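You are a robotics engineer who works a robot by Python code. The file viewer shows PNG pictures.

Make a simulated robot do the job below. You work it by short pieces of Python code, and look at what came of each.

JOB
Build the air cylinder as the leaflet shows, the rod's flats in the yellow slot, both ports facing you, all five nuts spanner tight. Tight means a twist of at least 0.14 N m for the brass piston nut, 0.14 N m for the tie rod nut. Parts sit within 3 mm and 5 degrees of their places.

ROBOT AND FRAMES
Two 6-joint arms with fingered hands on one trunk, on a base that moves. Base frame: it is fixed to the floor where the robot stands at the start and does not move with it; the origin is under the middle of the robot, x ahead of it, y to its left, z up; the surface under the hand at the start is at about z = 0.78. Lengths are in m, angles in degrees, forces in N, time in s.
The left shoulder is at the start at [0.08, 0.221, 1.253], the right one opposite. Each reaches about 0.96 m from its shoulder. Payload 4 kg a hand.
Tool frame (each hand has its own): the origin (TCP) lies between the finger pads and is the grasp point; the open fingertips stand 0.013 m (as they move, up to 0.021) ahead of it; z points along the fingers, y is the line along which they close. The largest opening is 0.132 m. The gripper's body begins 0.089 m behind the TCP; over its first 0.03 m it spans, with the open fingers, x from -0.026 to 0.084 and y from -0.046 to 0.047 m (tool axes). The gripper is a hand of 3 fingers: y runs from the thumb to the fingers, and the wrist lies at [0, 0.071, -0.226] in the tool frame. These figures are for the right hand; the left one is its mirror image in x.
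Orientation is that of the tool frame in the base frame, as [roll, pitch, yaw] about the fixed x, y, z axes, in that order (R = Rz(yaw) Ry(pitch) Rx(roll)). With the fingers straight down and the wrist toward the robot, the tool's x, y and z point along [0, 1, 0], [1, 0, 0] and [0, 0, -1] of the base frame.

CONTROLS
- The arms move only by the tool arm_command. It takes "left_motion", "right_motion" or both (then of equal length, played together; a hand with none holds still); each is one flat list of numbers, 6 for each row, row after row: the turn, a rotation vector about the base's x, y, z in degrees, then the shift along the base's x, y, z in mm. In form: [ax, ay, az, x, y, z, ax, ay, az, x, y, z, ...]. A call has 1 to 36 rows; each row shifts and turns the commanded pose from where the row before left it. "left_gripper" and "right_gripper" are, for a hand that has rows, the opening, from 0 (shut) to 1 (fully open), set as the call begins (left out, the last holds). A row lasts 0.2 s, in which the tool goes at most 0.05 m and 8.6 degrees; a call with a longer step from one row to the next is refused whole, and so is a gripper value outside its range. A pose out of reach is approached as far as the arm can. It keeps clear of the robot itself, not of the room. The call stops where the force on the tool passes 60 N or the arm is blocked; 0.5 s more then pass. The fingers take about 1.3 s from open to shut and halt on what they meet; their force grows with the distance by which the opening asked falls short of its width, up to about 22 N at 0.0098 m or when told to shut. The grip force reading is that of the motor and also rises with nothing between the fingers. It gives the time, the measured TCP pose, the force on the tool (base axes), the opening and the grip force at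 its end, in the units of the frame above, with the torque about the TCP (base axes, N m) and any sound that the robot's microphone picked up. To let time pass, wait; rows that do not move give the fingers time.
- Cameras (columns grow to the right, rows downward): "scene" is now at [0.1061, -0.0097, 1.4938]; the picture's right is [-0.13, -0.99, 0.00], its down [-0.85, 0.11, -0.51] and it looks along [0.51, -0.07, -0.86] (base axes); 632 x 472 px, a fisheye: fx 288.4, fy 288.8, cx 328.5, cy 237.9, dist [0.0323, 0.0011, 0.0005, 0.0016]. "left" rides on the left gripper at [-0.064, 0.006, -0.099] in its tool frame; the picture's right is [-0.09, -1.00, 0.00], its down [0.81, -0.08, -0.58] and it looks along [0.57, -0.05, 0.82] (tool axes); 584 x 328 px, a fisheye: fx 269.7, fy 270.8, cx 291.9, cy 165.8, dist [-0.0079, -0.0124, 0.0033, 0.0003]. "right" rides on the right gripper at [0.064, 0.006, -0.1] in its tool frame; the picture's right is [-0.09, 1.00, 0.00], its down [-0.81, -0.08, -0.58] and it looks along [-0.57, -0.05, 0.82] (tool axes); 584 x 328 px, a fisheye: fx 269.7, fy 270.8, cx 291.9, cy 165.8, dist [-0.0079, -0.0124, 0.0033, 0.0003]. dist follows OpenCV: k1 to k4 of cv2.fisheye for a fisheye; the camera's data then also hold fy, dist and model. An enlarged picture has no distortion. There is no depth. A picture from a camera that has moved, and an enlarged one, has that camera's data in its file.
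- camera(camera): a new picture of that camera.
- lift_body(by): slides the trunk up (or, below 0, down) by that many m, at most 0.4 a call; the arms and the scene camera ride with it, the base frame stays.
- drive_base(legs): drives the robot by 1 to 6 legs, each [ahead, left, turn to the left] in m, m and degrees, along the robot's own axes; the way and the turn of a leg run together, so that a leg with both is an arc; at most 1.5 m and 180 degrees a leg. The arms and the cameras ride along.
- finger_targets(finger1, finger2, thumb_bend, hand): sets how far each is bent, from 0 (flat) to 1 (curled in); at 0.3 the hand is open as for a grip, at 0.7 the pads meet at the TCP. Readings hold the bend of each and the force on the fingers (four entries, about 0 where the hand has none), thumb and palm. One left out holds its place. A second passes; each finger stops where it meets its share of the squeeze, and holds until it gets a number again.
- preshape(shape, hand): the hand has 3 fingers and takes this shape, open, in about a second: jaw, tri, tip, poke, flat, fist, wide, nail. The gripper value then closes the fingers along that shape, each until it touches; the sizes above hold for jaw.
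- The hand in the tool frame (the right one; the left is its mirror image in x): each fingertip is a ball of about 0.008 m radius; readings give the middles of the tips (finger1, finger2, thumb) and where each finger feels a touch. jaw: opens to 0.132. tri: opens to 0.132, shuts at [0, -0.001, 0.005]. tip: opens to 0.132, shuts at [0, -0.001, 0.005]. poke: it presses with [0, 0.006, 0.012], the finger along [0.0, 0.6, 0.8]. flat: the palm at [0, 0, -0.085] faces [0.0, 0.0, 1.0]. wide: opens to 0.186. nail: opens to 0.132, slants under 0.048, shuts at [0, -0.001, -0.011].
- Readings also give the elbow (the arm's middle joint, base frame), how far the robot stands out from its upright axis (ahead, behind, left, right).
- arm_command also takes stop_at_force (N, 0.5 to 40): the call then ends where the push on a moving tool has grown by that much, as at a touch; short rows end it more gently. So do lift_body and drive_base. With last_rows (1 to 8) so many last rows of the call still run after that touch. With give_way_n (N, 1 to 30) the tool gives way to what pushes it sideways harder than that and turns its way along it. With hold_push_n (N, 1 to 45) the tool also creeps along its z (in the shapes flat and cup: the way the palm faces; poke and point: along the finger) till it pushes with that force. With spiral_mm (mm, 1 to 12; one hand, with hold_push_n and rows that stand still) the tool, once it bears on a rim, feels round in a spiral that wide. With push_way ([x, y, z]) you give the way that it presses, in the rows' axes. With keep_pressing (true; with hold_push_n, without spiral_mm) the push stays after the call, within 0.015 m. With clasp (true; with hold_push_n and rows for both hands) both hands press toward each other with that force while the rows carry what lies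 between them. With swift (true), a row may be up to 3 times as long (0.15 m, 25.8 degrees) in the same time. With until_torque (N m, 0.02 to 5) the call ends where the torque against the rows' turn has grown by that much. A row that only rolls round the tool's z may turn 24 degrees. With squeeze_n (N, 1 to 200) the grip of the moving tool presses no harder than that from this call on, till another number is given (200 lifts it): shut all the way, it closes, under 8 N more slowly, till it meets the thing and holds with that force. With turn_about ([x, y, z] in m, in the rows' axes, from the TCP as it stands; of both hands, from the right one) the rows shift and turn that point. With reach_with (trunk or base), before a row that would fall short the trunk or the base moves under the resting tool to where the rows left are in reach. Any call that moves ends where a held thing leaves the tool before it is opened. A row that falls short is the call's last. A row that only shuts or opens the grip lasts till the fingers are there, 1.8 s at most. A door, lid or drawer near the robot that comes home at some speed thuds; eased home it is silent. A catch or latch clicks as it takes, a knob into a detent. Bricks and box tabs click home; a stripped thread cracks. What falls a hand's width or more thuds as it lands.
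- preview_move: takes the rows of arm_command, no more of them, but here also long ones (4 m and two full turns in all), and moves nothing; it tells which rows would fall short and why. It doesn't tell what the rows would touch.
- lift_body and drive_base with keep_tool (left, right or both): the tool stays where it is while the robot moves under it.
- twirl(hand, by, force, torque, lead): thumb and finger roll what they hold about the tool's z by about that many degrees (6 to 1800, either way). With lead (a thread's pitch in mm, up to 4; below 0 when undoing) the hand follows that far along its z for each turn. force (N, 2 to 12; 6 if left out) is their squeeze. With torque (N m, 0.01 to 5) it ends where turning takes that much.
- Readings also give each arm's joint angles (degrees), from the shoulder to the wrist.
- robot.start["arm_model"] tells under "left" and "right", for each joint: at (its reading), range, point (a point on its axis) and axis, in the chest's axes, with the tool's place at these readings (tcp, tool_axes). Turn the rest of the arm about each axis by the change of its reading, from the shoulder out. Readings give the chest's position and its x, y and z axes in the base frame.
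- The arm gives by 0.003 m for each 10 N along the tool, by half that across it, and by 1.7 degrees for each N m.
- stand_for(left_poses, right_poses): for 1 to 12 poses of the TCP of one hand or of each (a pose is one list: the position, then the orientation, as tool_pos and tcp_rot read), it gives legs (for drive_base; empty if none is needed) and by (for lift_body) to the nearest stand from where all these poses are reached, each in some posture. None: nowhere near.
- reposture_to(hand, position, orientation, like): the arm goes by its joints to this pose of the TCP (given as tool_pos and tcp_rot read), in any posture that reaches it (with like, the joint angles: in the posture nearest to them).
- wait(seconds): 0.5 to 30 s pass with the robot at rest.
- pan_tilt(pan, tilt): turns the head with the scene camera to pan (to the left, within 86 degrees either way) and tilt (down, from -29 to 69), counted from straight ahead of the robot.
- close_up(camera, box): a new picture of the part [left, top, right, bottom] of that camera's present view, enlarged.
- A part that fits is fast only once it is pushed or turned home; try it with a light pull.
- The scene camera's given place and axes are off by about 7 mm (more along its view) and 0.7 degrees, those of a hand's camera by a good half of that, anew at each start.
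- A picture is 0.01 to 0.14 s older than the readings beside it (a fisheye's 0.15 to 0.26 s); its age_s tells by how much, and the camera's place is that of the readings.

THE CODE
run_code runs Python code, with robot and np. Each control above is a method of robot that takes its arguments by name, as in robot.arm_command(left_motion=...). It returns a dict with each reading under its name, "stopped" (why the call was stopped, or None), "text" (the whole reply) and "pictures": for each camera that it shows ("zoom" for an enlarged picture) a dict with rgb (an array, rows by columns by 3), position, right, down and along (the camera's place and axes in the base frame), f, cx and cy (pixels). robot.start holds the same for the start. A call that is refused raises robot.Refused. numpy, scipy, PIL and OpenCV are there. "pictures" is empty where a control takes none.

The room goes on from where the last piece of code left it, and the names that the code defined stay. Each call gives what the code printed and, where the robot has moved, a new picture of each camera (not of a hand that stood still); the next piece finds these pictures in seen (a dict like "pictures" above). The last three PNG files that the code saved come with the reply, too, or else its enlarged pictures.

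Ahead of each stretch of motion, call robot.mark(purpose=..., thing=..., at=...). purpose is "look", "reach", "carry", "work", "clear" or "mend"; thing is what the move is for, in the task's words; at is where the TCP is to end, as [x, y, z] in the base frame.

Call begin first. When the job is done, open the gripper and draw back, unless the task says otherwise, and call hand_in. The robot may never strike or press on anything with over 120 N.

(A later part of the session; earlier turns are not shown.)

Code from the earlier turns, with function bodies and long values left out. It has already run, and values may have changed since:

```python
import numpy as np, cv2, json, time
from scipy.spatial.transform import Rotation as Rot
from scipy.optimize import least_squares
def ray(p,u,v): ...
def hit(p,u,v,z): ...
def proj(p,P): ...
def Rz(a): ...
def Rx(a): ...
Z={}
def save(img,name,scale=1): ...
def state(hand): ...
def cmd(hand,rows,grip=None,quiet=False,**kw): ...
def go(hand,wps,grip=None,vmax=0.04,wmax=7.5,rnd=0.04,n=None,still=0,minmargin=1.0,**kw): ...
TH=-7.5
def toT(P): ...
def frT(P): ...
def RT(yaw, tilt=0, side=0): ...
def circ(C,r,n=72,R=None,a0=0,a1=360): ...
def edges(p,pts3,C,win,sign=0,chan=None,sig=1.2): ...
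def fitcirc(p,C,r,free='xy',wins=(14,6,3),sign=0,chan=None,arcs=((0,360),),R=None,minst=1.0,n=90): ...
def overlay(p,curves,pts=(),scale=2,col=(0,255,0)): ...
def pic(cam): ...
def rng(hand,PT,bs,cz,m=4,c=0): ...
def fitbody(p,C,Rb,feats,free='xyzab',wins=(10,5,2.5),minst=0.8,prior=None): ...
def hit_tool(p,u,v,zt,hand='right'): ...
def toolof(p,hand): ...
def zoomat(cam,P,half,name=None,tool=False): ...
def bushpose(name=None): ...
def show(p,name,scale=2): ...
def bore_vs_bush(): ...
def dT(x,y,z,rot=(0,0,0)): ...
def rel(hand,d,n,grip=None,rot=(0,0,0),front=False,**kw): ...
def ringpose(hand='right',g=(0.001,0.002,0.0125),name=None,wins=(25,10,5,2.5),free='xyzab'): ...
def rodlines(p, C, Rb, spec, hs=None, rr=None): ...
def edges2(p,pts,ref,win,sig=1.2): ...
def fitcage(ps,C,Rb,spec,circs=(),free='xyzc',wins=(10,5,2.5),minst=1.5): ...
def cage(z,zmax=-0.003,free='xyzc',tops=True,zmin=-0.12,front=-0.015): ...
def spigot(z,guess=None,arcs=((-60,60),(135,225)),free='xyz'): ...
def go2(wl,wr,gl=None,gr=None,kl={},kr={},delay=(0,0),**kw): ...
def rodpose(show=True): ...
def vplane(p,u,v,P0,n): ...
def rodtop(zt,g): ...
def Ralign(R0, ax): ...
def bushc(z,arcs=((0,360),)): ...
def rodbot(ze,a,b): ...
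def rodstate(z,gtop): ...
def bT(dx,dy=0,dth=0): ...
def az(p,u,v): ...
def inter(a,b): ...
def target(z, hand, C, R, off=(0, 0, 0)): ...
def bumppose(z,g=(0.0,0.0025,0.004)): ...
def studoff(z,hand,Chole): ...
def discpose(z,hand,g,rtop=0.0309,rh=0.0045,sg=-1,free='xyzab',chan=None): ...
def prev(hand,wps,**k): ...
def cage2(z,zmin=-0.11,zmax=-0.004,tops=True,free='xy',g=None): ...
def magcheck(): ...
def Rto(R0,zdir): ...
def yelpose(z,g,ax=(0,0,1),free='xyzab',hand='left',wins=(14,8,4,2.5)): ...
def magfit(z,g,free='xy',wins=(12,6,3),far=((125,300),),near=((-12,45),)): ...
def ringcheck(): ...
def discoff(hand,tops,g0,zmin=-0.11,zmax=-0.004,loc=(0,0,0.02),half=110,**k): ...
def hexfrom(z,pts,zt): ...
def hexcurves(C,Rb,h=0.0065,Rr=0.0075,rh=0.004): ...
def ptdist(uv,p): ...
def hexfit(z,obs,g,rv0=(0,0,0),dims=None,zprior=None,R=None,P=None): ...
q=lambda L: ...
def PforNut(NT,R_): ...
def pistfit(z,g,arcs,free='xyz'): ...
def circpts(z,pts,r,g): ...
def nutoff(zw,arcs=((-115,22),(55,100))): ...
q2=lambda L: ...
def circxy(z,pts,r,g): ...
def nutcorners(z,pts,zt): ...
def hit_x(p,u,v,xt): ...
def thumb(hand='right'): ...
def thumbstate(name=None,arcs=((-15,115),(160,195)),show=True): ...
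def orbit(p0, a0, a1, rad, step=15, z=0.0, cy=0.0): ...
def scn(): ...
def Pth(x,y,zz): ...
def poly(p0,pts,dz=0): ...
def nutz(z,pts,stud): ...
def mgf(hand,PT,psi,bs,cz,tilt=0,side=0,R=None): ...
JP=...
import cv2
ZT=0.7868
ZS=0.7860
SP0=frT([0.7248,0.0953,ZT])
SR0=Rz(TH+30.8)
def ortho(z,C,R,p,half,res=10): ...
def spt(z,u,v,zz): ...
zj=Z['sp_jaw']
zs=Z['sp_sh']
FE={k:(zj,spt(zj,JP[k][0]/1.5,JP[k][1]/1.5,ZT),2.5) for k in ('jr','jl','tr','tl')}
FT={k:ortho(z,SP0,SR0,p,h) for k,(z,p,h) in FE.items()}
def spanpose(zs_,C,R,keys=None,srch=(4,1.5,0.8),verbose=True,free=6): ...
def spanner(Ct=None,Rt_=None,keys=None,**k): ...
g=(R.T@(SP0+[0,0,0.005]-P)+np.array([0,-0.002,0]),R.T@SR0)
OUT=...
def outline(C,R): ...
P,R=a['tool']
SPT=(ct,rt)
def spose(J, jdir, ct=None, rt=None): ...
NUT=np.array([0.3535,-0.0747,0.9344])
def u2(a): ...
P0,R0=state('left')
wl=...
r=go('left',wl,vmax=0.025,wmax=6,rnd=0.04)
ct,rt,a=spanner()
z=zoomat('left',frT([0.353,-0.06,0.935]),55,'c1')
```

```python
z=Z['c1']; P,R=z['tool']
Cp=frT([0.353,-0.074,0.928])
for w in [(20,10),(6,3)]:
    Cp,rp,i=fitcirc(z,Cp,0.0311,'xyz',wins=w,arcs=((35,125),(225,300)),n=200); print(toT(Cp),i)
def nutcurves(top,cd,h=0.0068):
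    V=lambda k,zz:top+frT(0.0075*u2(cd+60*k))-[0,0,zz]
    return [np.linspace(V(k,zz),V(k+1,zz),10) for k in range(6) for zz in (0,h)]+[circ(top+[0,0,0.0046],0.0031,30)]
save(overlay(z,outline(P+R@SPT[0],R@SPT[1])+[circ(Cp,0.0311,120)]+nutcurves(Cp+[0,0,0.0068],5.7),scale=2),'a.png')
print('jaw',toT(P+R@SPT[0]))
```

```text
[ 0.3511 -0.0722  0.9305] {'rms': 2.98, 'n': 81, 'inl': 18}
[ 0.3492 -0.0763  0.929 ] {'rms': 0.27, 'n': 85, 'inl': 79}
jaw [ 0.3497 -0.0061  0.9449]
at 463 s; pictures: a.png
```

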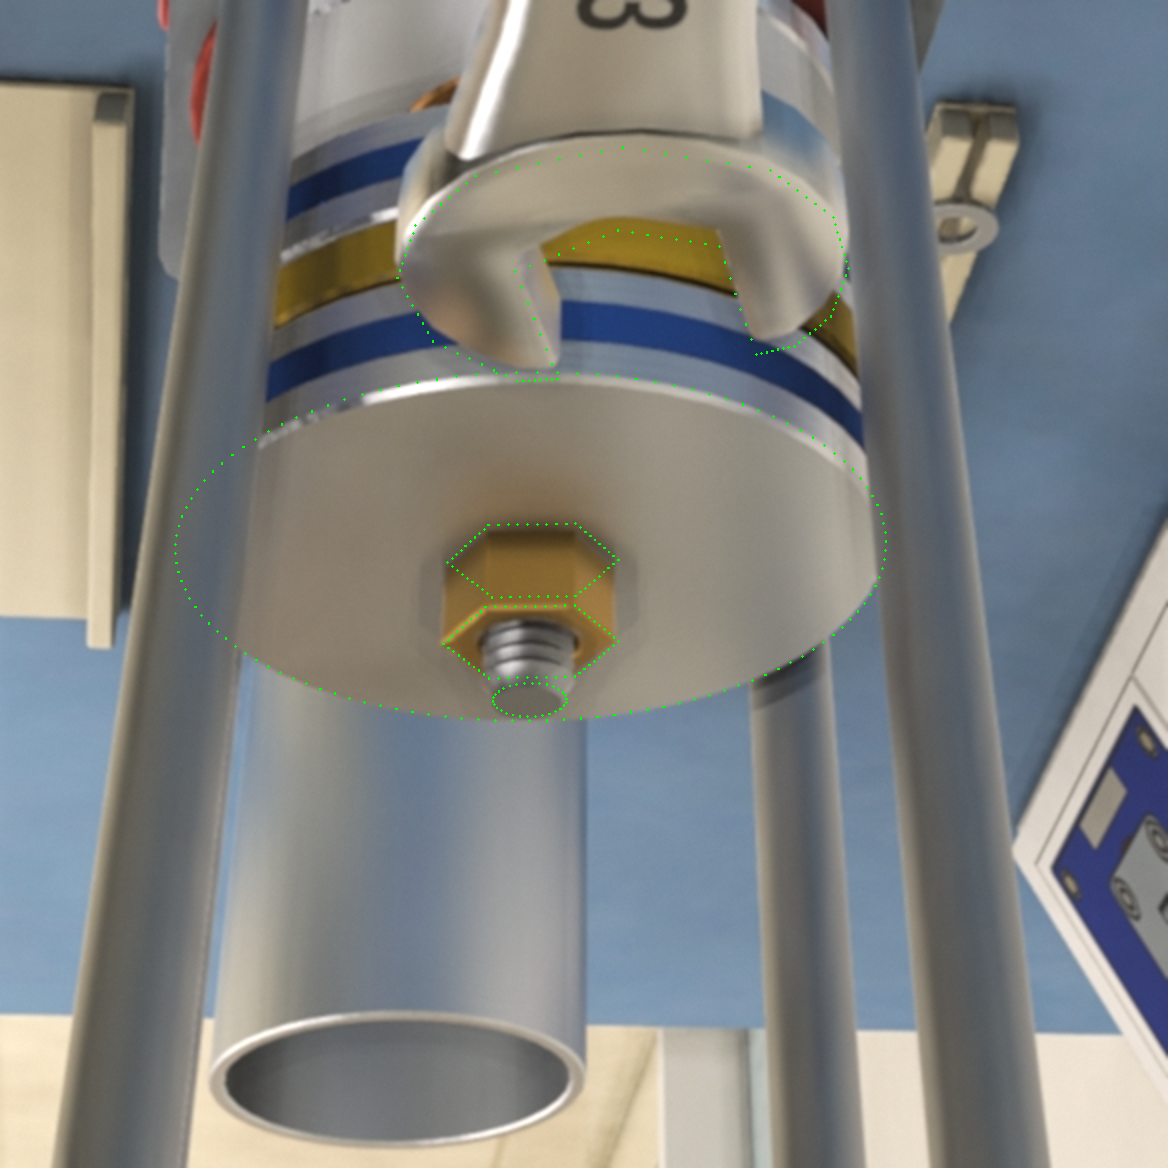

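```python
def jawfit(z,ct,rt,wins=(8,4,2),segs=(1,2,3,4,5,6,9,10,13,14,15)):
    P,R=z['tool']; gp=np.array([0,-0.001,-0.004]); x=np.zeros(2)
    def pose(x):
        W=Rot.from_rotvec(np.radians([0,x[0],x[1]])).as_matrix(); return gp+W@(ct-gp),W@rt
    def cur(x):
        c,r_=pose(x); o=outline(P+R@c,R@r_); return [o[k][1:-1] for k in segs]
    for w in wins:
        c,_=pose(x); E=[edges(z,q,P+R@c+R@rt@np.array([-0.002,0,0]),w) for q in cur(x)]
        e=np.vstack([k[0] for k in E]); st=np.concatenate([k[1] for k in E]); nr=np.vstack([k[2] for k in E]); ok=st>1.5
        s=least_squares(lambda x:np.sum((proj(z,np.vstack(cur(x)))-e)*nr,1)[ok],x,loss='cauchy',f_scale=0.7); x=s.x
    c,r_=pose(x); print('jaw d pitch,yaw',x.round(2),'inl',int((np.abs(s.fun)<1).sum()),'/',int(ok.sum()),'tool',(c*1000).round(1)); return c,r_
SPT=jawfit(z,*SPT)
def atplane(z,u,v,yp):
    o=toT(z['position']); d=toT(ray(z,u,v)); return o+d*(yp-o[1])/d[1]
yp=toT(Cp)[1]+0.02825
for nm,(u1,u2_) in (('near',(132,245)),('far',(880,990))):
    a=atplane(z,u1/2,300,yp); b=atplane(z,u2_/2,300,yp); print(nm,((a+b)/2-toT(Cp)).round(4),np.linalg.norm(a-b).round(4))
save(overlay(z,outline(P+R@SPT[0],R@SPT[1]),scale=1),'a.png')
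SHK=np.array([[-0.012,-0.0126],[-0.020,-0.0113],[-0.0286,-0.0104],[-0.045,-0.0102]]); SHL=np.array([[-0.0144,0.0073],[-0.030,0.0054],[-0.045,0.0045]])
def clear(Jrel,jd,rods=((-0.02825,0.02825),(0.02825,0.02825))):
    Rs=Rz(jd-16.2)[:2,:2]; Rj=Rz(jd)[:2,:2]
    pts=np.vstack([np.linspace(a,b,20) for S in (SHK,SHL) for a,b in zip(S[:-1],S[1:])])@Rs.T+Jrel
    pts=np.vstack([pts,np.vstack([np.linspace(a,b,6) for a,b in zip(OUT[:-1,:2],OUT[1:,:2])])@Rj.T+Jrel])
    return [round(float(np.linalg.norm(pts-np.array(r_),axis=1).min()*1000-4),1) for r_ in rods]
for s,jd in [(20,294),(18,296),(15,298),(13,300),(10,302),(6,303),(1,303),(1,305.7),(1,260),(1,255)]:
    print(s,jd,clear(-s/1000*u2(jd if jd<290 else 303)[:2],jd))
```

```text
jaw d pitch,yaw [-0.57  0.18] inl 35 / 46 tool [84.5 -3.4 -4.9]
near [-0.0278  0.0282  0.0172] 0.0083
far [0.0291 0.0282 0.0155] 0.0087
20 294 [-0.7, 22.2]
18 296 [-0.0, 21.7]
15 298 [1.0, 21.0]
13 300 [1.3, 20.7]
10 302 [1.8, 20.5]
6 303 [2.8, 20.5]
1 303 [4.3, 20.6]
1 305.7 [2.7, 20.9]
1 260 [19.9, 4.2]
1 255 [20.3, 0.9]
at 463 s; pictures: a.png
```

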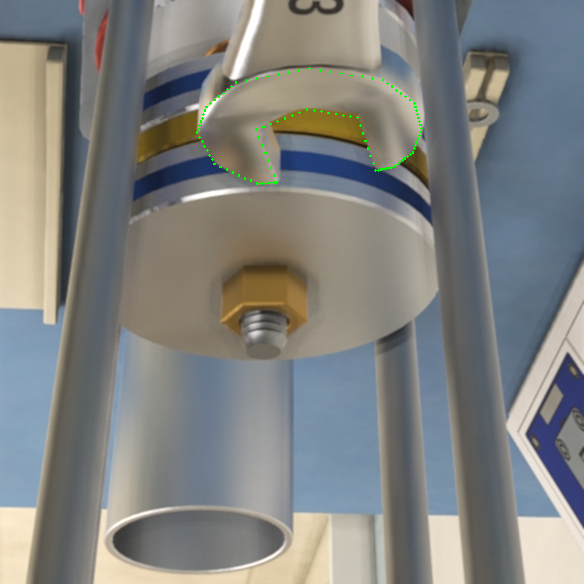

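```python
rods=((-0.0278,0.0282),(0.0291,0.0282))
def jrel(m,jd,nd=305.7): return -m/1000*u2(nd)-0.0098*u2(jd)
for m,jd in [(12,289),(9,291),(7,293),(3.75,296),(0,300),(-4,302),(-8.5,303)]: print(m,jd,(jrel(m,jd)*1000).round(1),clear(jrel(m,jd)[:2],jd,rods))
NT=toT(Cp)+[-0.0002,0,0.0068]
def jtarget(z,J,jd):
    # pose to command so the jaw (as seen in picture z) gets to J
    Pc,Rc=z['tool']; P1,R1=spose(J,jd); Ps,Rs=state('left'); return Ps+(P1-Pc),R1@Rc.T@Rs
wl=[jtarget(z,NT+np.array([-0.002,0.045,0.005]),288),jtarget(z,NT+jrel(9.5,290)+[0,0,0.0025],290)]
print(prev('left',wl,vmax=0.006,rnd=0.005))
robot.mark(purpose="work",thing="spanner on the brass piston nut",at=wl[-1][0].tolist())
r=go('left',wl,vmax=0.005,rnd=0.005,stop_at_force=3)
z=zoomat('left',frT(NT+[0,0.008,0]),45,'c2'); save(z,'a.png',1.5)
```

```text
12 289 [-10.2  19.   -0. ] [0.2, 21.7]
9 291 [-8.8 16.5 -0. ] [1.5, 21.0]
7 293 [-7.9 14.7 -0. ] [2.1, 20.8]
3.75 296 [-6.5 11.9 -0. ] [2.8, 20.5]
0 300 [-4.9  8.5  0. ] [2.7, 20.7]
-4 302 [-2.9  5.1  0. ] [3.3, 20.8]
-8.5 303 [-0.4  1.3  0. ] [4.1, 20.9]
((np.float64(11.8), np.float64(2.3), array([ -48.,  -35.,    0.,  132.,  -33.,  -71., -124.])), 11, 'every row is in reach')
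t 466.4 stopped: None | left pos [0.3327, -0.0169, 0.9286] rot [-178.5, -1.7, -92.9] F [2.5, 0.9, -0.6] M [-0.02, 0.02, 0.19] open 0.0041 grip 15.9 ff [7.3, 5.6, 0.0, 0.2, 16.4, 0.0] q [-48.7, -35.6, 0.0, 132.3, -33.2, -70.9, -122.5]
   > left_touch: [[-0.0147, 0.0053, -0.0031], [0.0083, 0.0056, -0.0027], [0.0043, -0.0076, -0.0026]]
   > left joints allow a turn about the tool's z of: [30.0, -60.0]
   > stops so far: 1
at 466 s; pictures: scene, left, a.png
```

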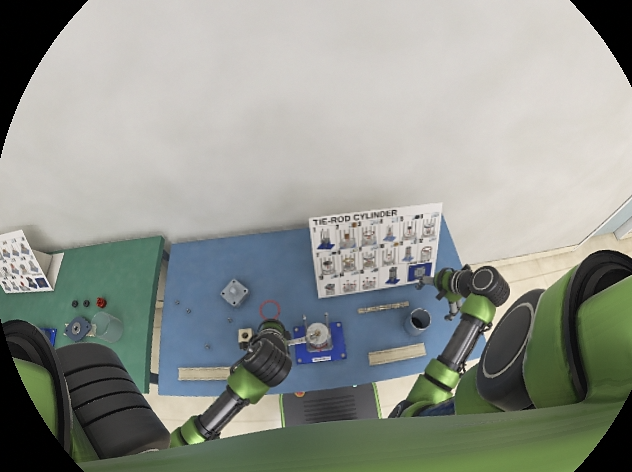

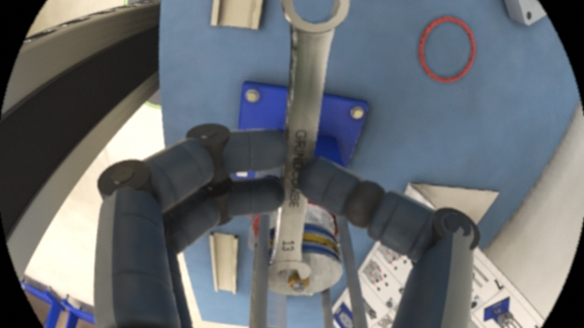

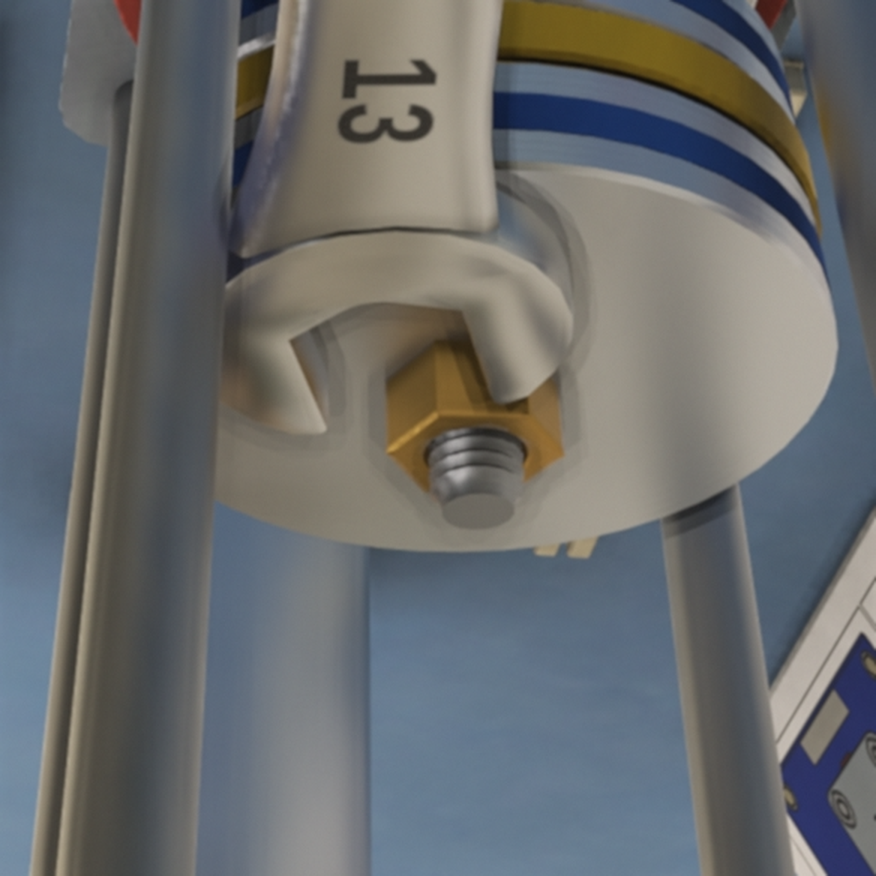

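```python
def meas(name,arcs=((200,330),(0,60)),show=True,fitjaw=True):
    global SPT,Cp
    z=zoomat('left',Cp+[0,0,0.007]+frT([0,0.008,0]),45,name); P,R=z['tool']; best=None
    for dx in (-0.002,0,0.002):
        c,_,i=fitcirc(z,Cp+frT([dx,0,0]),0.0311,'xz',wins=(16,8),arcs=arcs,n=200); c,_,i=fitcirc(z,c,0.0311,'xyz',wins=(5,2.5),arcs=arcs,n=200)
        if best is None or i['inl']>best[0]['inl']: best=(i,c)
    Cp=best[1]; print('piston',toT(Cp),best[0])
    S=jawfit(z,*SPT,wins=(14,8,4,2)) if fitjaw else SPT
    J=toT(P+R@S[0]); jd=np.degrees(np.arctan2(*toT(R@S[1][:,0])[1::-1]))%360; d=J-(toT(Cp)+[0,0,0.0068])
    print('jaw-nut',(d*1000).round(1),'jd',jd.round(1),'up',toT(R@S[1][:,2]).round(3))
    if show: save(overlay(z,outline(P+R@S[0],R@S[1])+[circ(Cp,0.0311,120)]+nutcurves(Cp+[0,0,0.0068],CD),scale=2),'a.png')
    return z,S,d,jd
CD=5.7
z,S,d,jd=meas('c2')
print('wanted',jrel(9.5,290)*1000)
```

```text
piston [ 0.3544 -0.0771  0.9287] {'rms': 0.23, 'n': 90, 'inl': 86}
jaw d pitch,yaw [-0.55 -1.24] inl 30 / 40 tool [84.5 -5.2 -4.1]
jaw-nut [-11.2  17.6   1.7] jd 291.6 up [ 0.001 -0.006  1.   ]
wanted [-8.8954 16.9238 -0.    ]
at 466 s; pictures: a.png
```

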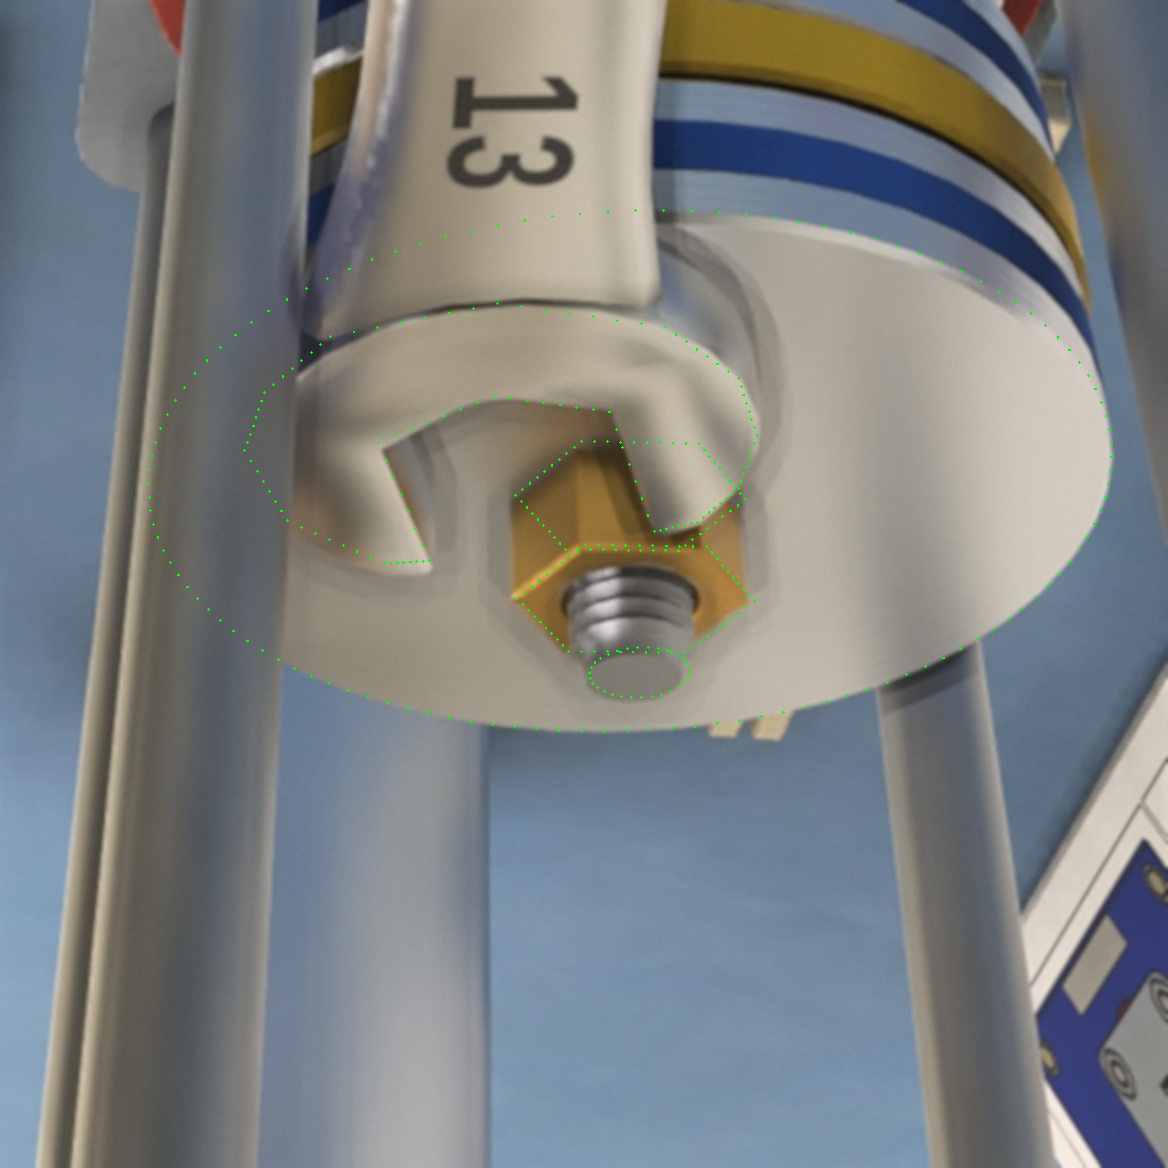

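```python
r=cmd('left',dT(1.7,0,0)*3,stop_at_force=4)
z,S,d,jd=meas('c3')
```

```text
t 467.5 stopped: None | left pos [0.3363, -0.017, 0.9289] rot [-178.5, -1.7, -93.1] F [-0.1, -0.4, -0.7] M [-0.03, 0.05, -0.01] open 0.0042 grip 15.6 ff [7.4, 7.2, 0.0, 0.1, 15.1, 0.0] q [-47.1, -35.2, 0.0, 132.1, -32.4, -70.2, -124.2]
   > left_touch: [[-0.0116, 0.0052, -0.0033], [0.0117, 0.0043, -0.0024], [0.0018, -0.0085, -0.0031]]
   > left joints allow a turn about the tool's z of: [30.0, -60.0]
   > stops so far: 1
piston [ 0.3555 -0.0757  0.9289] {'rms': 0.23, 'n': 93, 'inl': 90}
jaw d pitch,yaw [-0.33 -0.52] inl 31 / 41 tool [84.5 -4.2 -4.4]
jaw-nut [-9.3 16.9  1.3] jd 290.6 up [ 0.002 -0.003  1.   ]
at 468 s; pictures: scene, left, a.png
```

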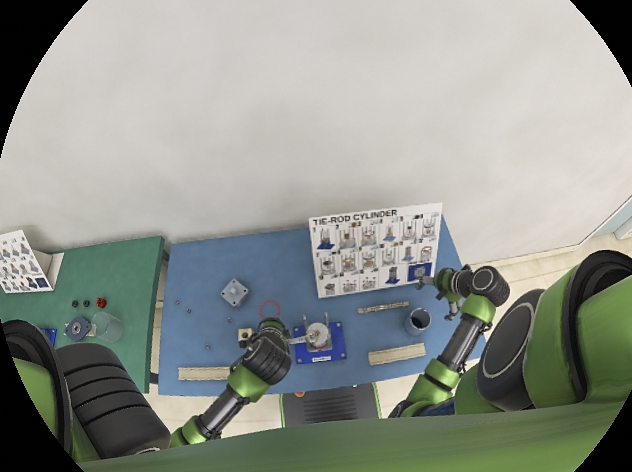

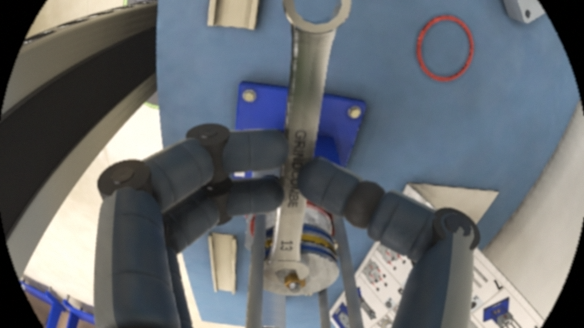

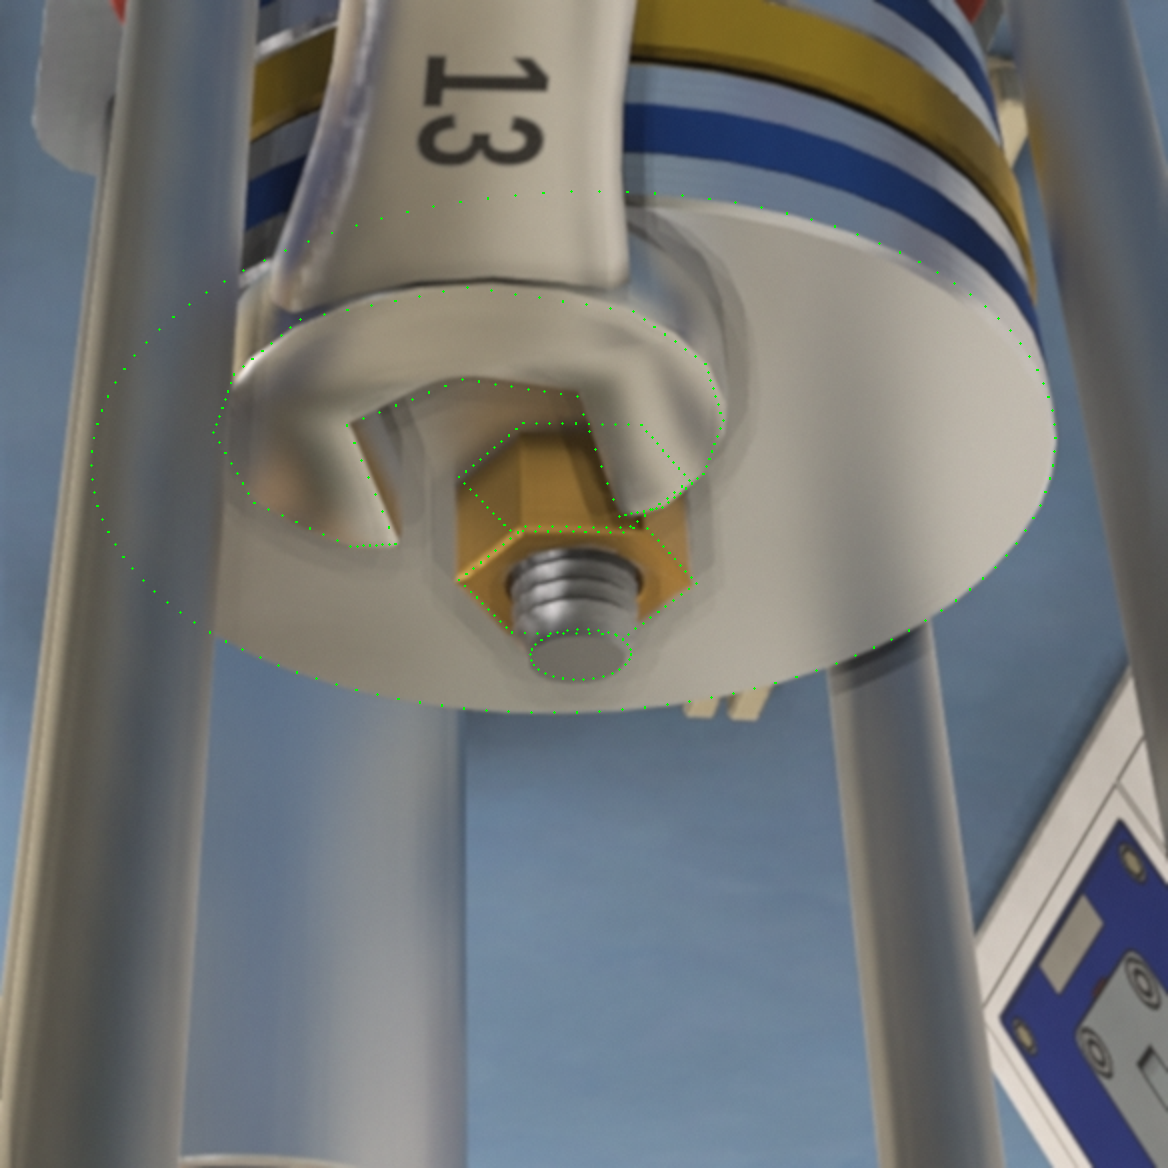

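```python
SPT=S
def jrows(d,jd,path,n=2):
    # rows that take the jaw from offset d (bench, m) and direction jd along path [(d,jd)...]
    P0,R0=state('left'); arm=toT(R0@SPT[0]); rows=[]; jd0=jd; d=np.array(d,float)
    for d2,jd2 in path:
        for k in range(n):
            da=d+(np.array(d2)-d)/(n-k); ja=jd+(jd2-jd)/(n-k)
            sh=(da-Rz(ja-jd0)@arm)-(d-Rz(jd-jd0)@arm); rows+=dT(*(sh*1000),rot=(0,0,ja-jd)); d,jd=da,ja
    return rows
def tips(d,jd,nd):
    o=[]
    for sg in (1,-1):
        t=d+0.0098*u2(jd)+sg*0.0068*u2(jd+90)+np.array([0.00025,0,0]); o.append((round(t@u2(nd)*1000,1),round(t@u2(nd+90)*1000,1)))
    return o
print(tips(d,jd,305.7))
off=np.array([-0.00025,0,0.0015])
r=cmd('left',jrows(d,jd,[(jrel(7,293)+off,293),(jrel(4.5,295)+off,295)]),stop_at_force=3)
z,S,d,jd=meas('c4'); print(tips(d,jd,305.7))
```

```text
[(np.float64(-7.7), np.float64(6.5)), (np.float64(-11.3), np.float64(-6.6))]
t 468.8 stopped: None | left pos [0.3306, -0.0216, 0.9301] rot [-178.5, -1.7, -88.7] F [-1.1, -0.8, -0.1] M [-0.04, -0.02, -0.03] open 0.0045 grip 15.8 ff [7.3, 7.4, 0.0, 0.0, 14.9, 0.0] q [-50.6, -34.1, 0.0, 131.6, -35.3, -75.1, -117.6]
   > left_touch: [[-0.0107, 0.0053, -0.0028], [0.0132, 0.0046, -0.0026], [0.0011, -0.0079, -0.0025]]
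   > left joints allow a turn about the tool's z of: [30.0, -50.0]
   > stops so far: 1
piston [ 0.356  -0.0766  0.9276] {'rms': 0.22, 'n': 89, 'inl': 83}
jaw d pitch,yaw [-0.01 -0.02] inl 27 / 40 tool [84.5 -4.2 -4.4]
jaw-nut [-7.1 13.7  2.4] jd 295.1 up [ 0.    -0.002  1.   ]
[(np.float64(-4.2), np.float64(7.3)), (np.float64(-6.7), np.float64(-6.0))]
at 469 s; pictures: scene, left, a.png
```

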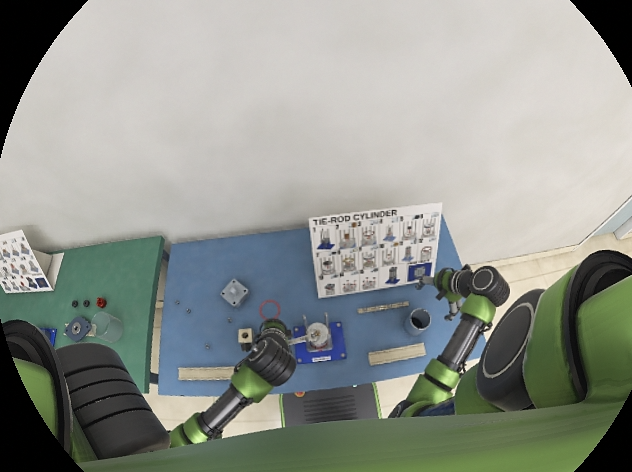

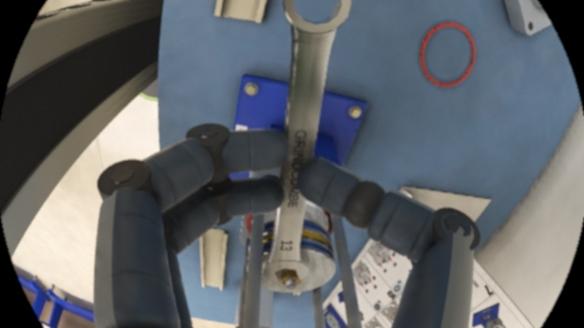

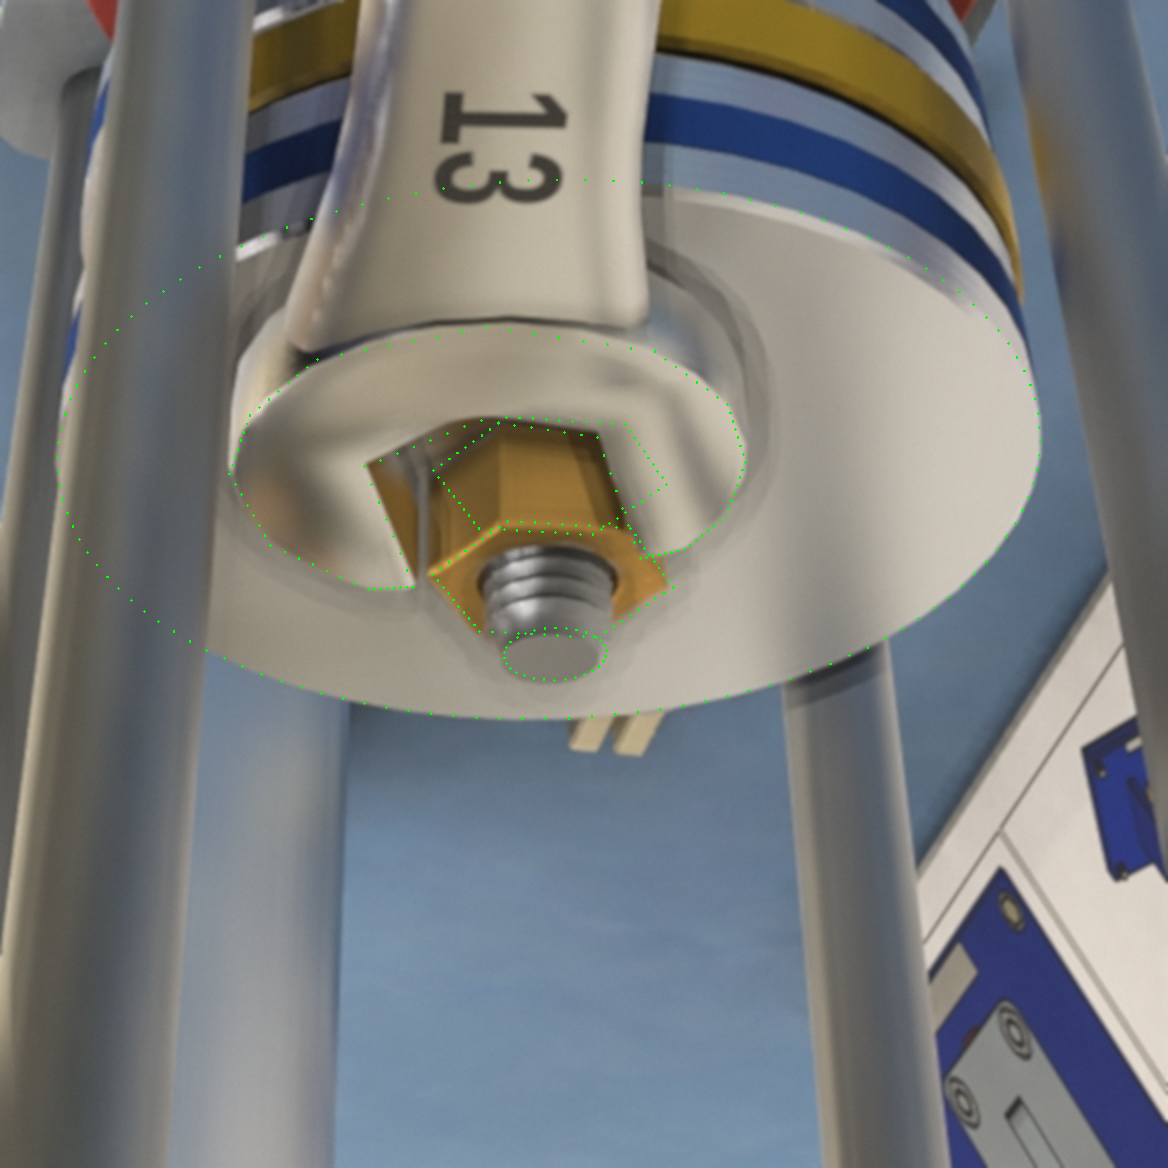

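```python
SPT=S
r=cmd('left',jrows(d,jd,[(jrel(3.5,298.5)+off,298.5),(jrel(0,302)+off,302)]),stop_at_force=3)
z,S,d,jd=meas('c5'); print(tips(d,jd,305.7))
```

```text
t 470.1 stopped: None | left pos [0.3232, -0.0284, 0.9281] rot [-178.6, -1.9, -81.9] F [-0.7, 1.0, 0.0] M [-0.02, 0.01, -0.03] open 0.0045 grip 16.2 ff [7.4, 7.4, 0.0, 0.1, 15.0, 0.0] q [-56.2, -32.5, 0.0, 130.7, -38.8, -83.0, -108.0]
   > left_touch: [[-0.0125, 0.0051, -0.0033], [0.0144, 0.0045, -0.0029], [0.0015, -0.0076, -0.0025]]
   > left joints allow a turn about the tool's z of: [40.0, -40.0]
   > stops so far: 1
piston [ 0.3562 -0.0775  0.928 ] {'rms': 0.26, 'n': 80, 'inl': 73}
jaw d pitch,yaw [-0.02  0.21] inl 29 / 38 tool [84.5 -3.9 -4.4]
jaw-nut [-5.5  8.2  1.1] jd 301.6 up [ 0.002 -0.001  1.   ]
[(np.float64(0.5), np.float64(6.6)), (np.float64(-0.4), np.float64(-7.0))]
at 470 s; pictures: scene, left, a.png
```

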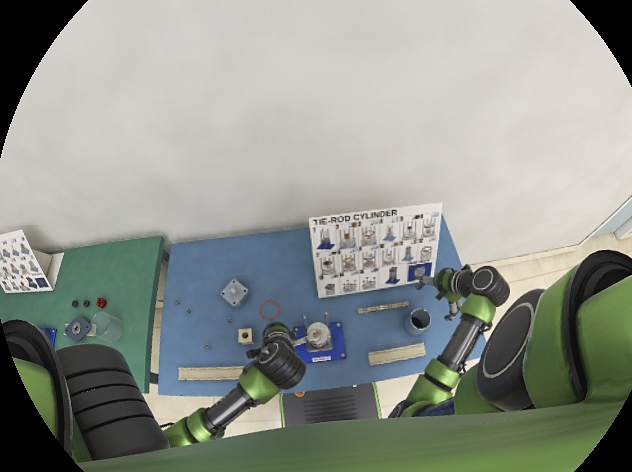

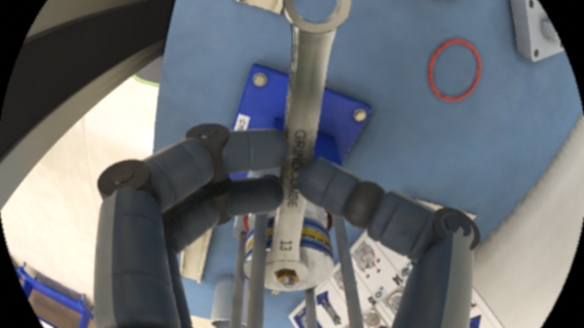

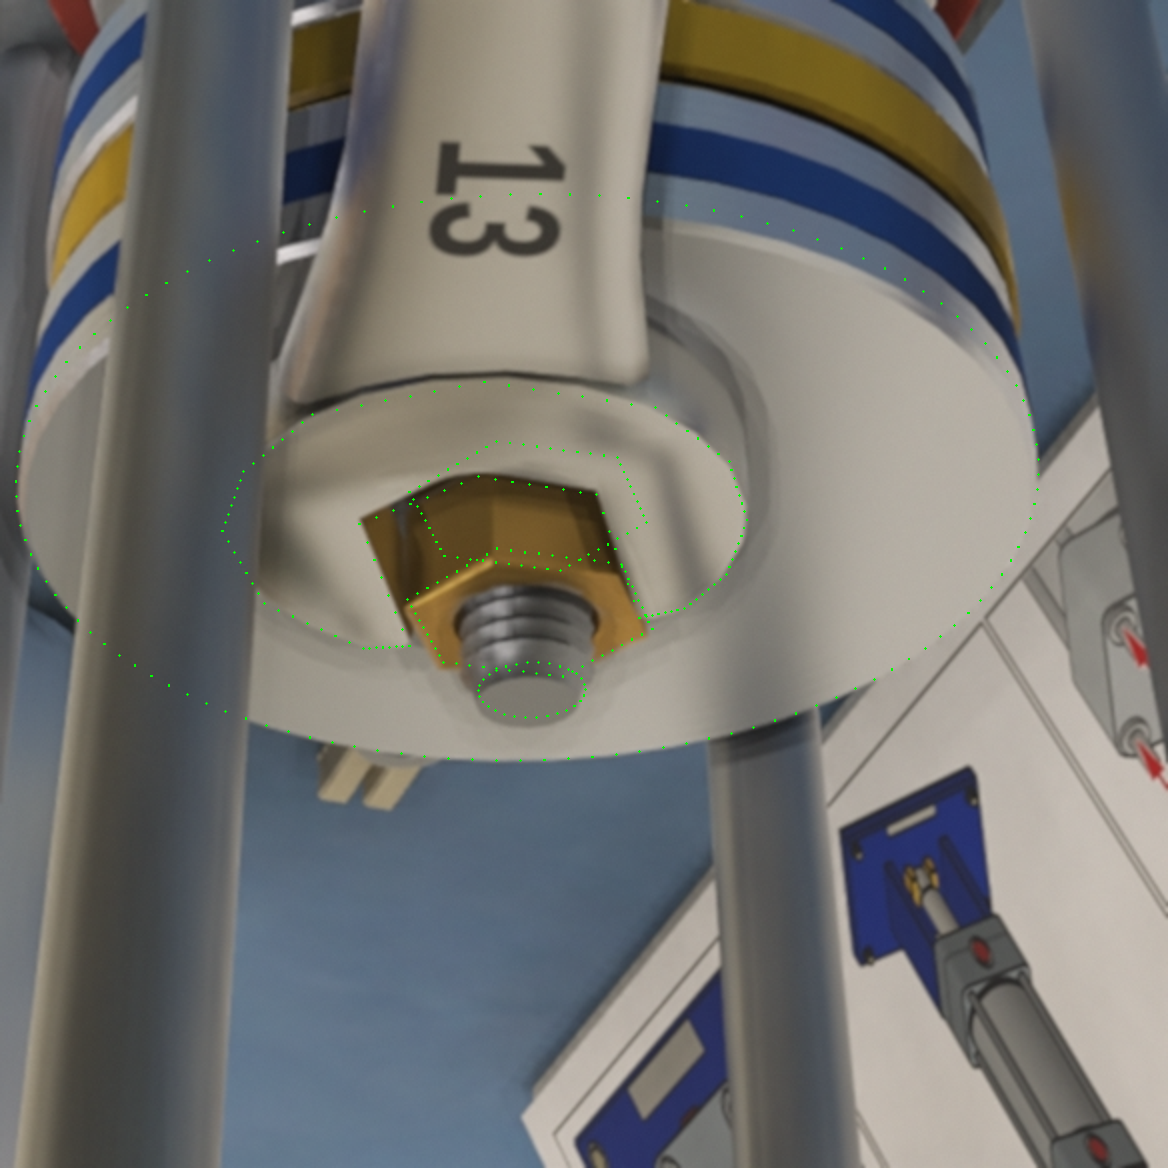

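```python
SPT=S
d=d+np.array([0,0,0.0])
r=cmd('left',jrows(d,jd,[(jrel(-4,303.5)+off+[0,0,-0.0005],303.5),(jrel(-8.5,304)+off+[0,0,-0.0005],304)]),stop_at_force=3)
z,S,d,jd=meas('c6',arcs=((200,330),(0,50))); print(tips(d,jd,305.7))
```

```text
t 471.4 stopped: None | left pos [0.3229, -0.0376, 0.9274] rot [-178.6, -1.8, -79.6] F [-0.6, 1.4, 0.1] M [-0.05, 0.01, -0.03] open 0.0045 grip 16.3 ff [7.6, 7.2, 0.0, 0.1, 14.8, 0.0] q [-57.6, -30.7, 0.0, 129.7, -39.5, -85.9, -105.7]
   > left_touch: [[-0.0109, 0.0053, -0.0033], [0.0147, 0.0047, -0.003], [0.0019, -0.0077, -0.0029]]
   > left joints allow a turn about the tool's z of: [50.0, -40.0]
   > stops so far: 1
piston [ 0.3534 -0.0767  0.9276] {'rms': 0.23, 'n': 62, 'inl': 55}
jaw d pitch,yaw [-0.06  0.03] inl 26 / 37 tool [84.5 -3.9 -4.3]
jaw-nut [-0.8  0.9  0.8] jd 303.8 up [ 0.003 -0.003  1.   ]
[(np.float64(8.9), np.float64(6.6)), (np.float64(8.5), np.float64(-7.0))]
at 471 s; pictures: scene, left, a.png
```

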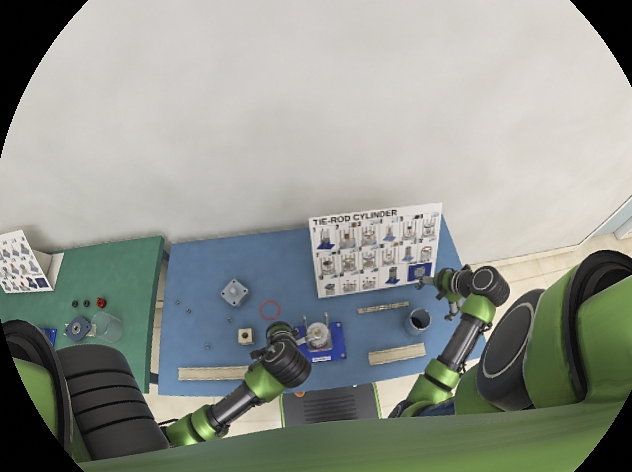

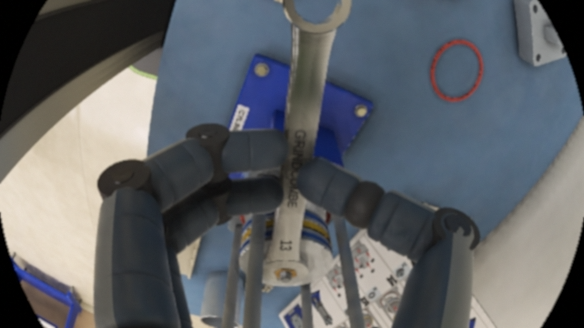

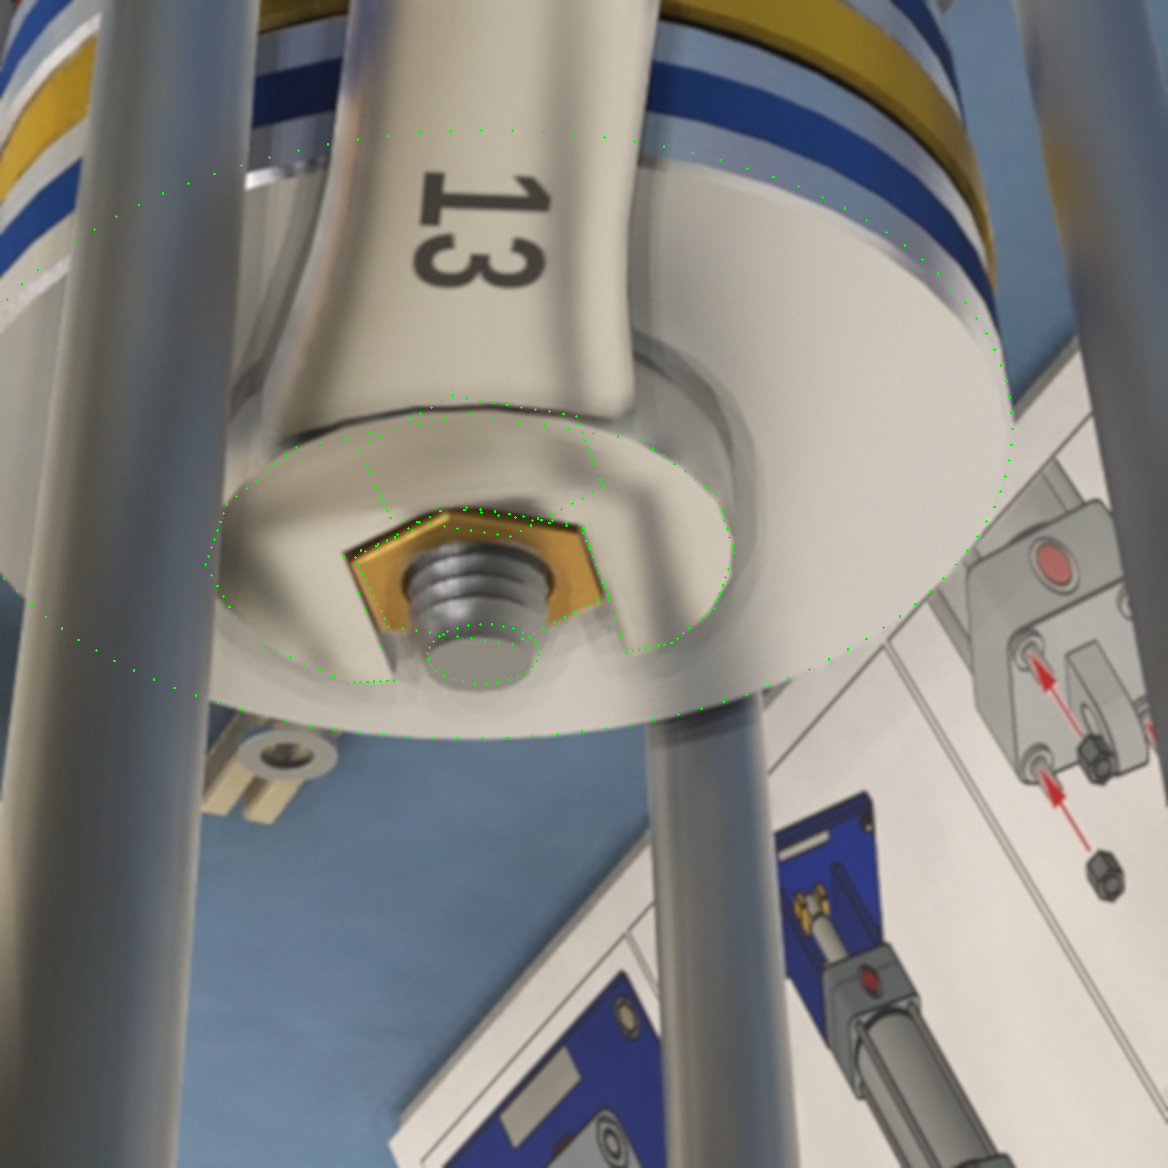

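```python
SPT=S
def twist(r,hand='left'):
    P,R=state(hand); arm=R@SPT[0]; F=np.array(r.get(hand+'_mean force',r[hand+'_force'])); M=np.array(r[hand+'_moment'])
    T=M[2]+np.cross(-arm,F)[2]; u=arm/np.linalg.norm(arm); print('TWIST',round(T,3),'M',M[2],'F along',round(F@u,2),'F tang',round(np.cross(-u,F)[2],2),'Fz',F[2]); return T
def swing(a,n,still=3,rad=0.0,**k):
    P,R=state('left'); arm=R@SPT[0]; u=arm/np.linalg.norm(arm)*rad/n
    rows=[0,0,a/n,u[0],u[1],0]*n+[0.0]*6*still
    r=cmd('left',[float(x) for x in rows],turn_about=[float(x) for x in arm],**k); twist(r); return r
r=swing(-12,6,stop_at_force=6)
z=zoomat('left',Cp+[0,0,0.007],30,'c7'); save(z,'a.png')
```

```text
t 473.4 stopped: None | left pos [0.3413, -0.0357, 0.9275] rot [-178.8, -1.7, -91.7] F [-1.6, 1.6, 0.2] M [-0.01, 0.0, -0.05] open 0.0045 grip 15.8 ff [7.4, 7.8, 0.0, 0.1, 14.2, 0.0] q [-49.4, -31.9, 0.0, 130.2, -33.4, -73.5, -121.7]
   > left_mean force: [-0.75, 1.46, -0.26]
   > left_touch: [[-0.0111, 0.005, -0.0034], [0.0155, 0.0046, -0.0025], [-0.0005, -0.0075, -0.0032]]
   > right_mean force: [-0.04, -0.26, -0.2]
   > left joints allow a turn about the tool's z of: [30.0, -60.0]
   > stops so far: 1
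TWIST 0.011 M -0.05 F along -1.49 F tang 0.73 Fz -0.26
at 473 s; pictures: scene, left, a.png
```

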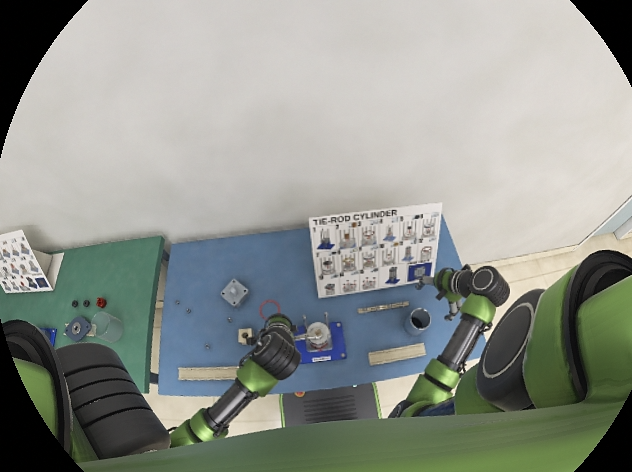

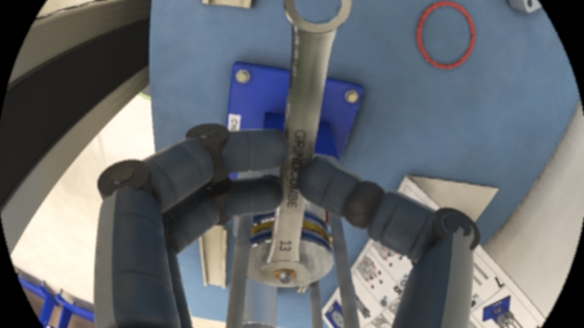

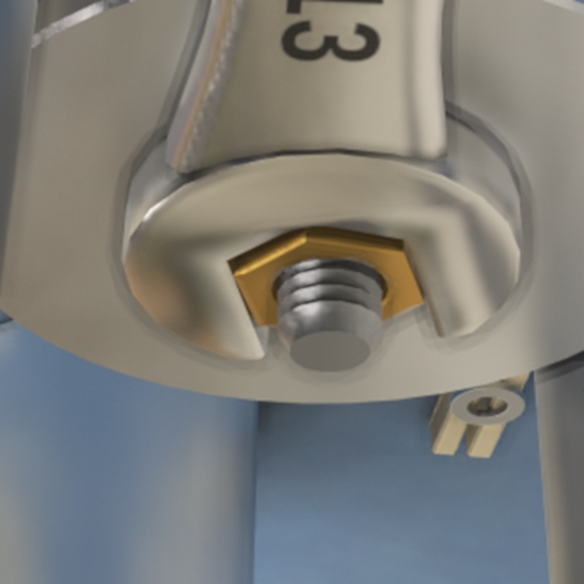

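```python
r=swing(-15,7,stop_at_force=3.5)
z=zoomat('left',Cp+[0,0,0.007],30,'c8'); save(z,'a.png')
```

```text
t 475.6 stopped: None | left pos [0.3628, -0.0367, 0.9277] rot [-178.4, -1.8, -106.3] F [-0.4, 1.2, -1.8] M [0.03, 0.02, 0.03] open 0.0045 grip 15.7 ff [8.2, 6.2, 0.0, 0.0, 14.2, 0.0] q [-39.9, -31.5, 0.0, 130.1, -21.3, -62.4, -144.7]
   > left_mean force: [0.23, 1.21, -1.26]
   > left_touch: [[-0.0114, 0.0049, -0.0039], [0.0131, 0.0047, -0.0029], [0.0017, -0.0078, -0.0029]]
   > right_mean force: [0.28, -0.15, -0.14]
   > left joints allow a turn about the tool's z of: [10.0, -70.0]
   > stops so far: 1
TWIST 0.035 M 0.03 F along -1.33 F tang 0.06 Fz -1.26
at 476 s; pictures: scene, left, a.png
```

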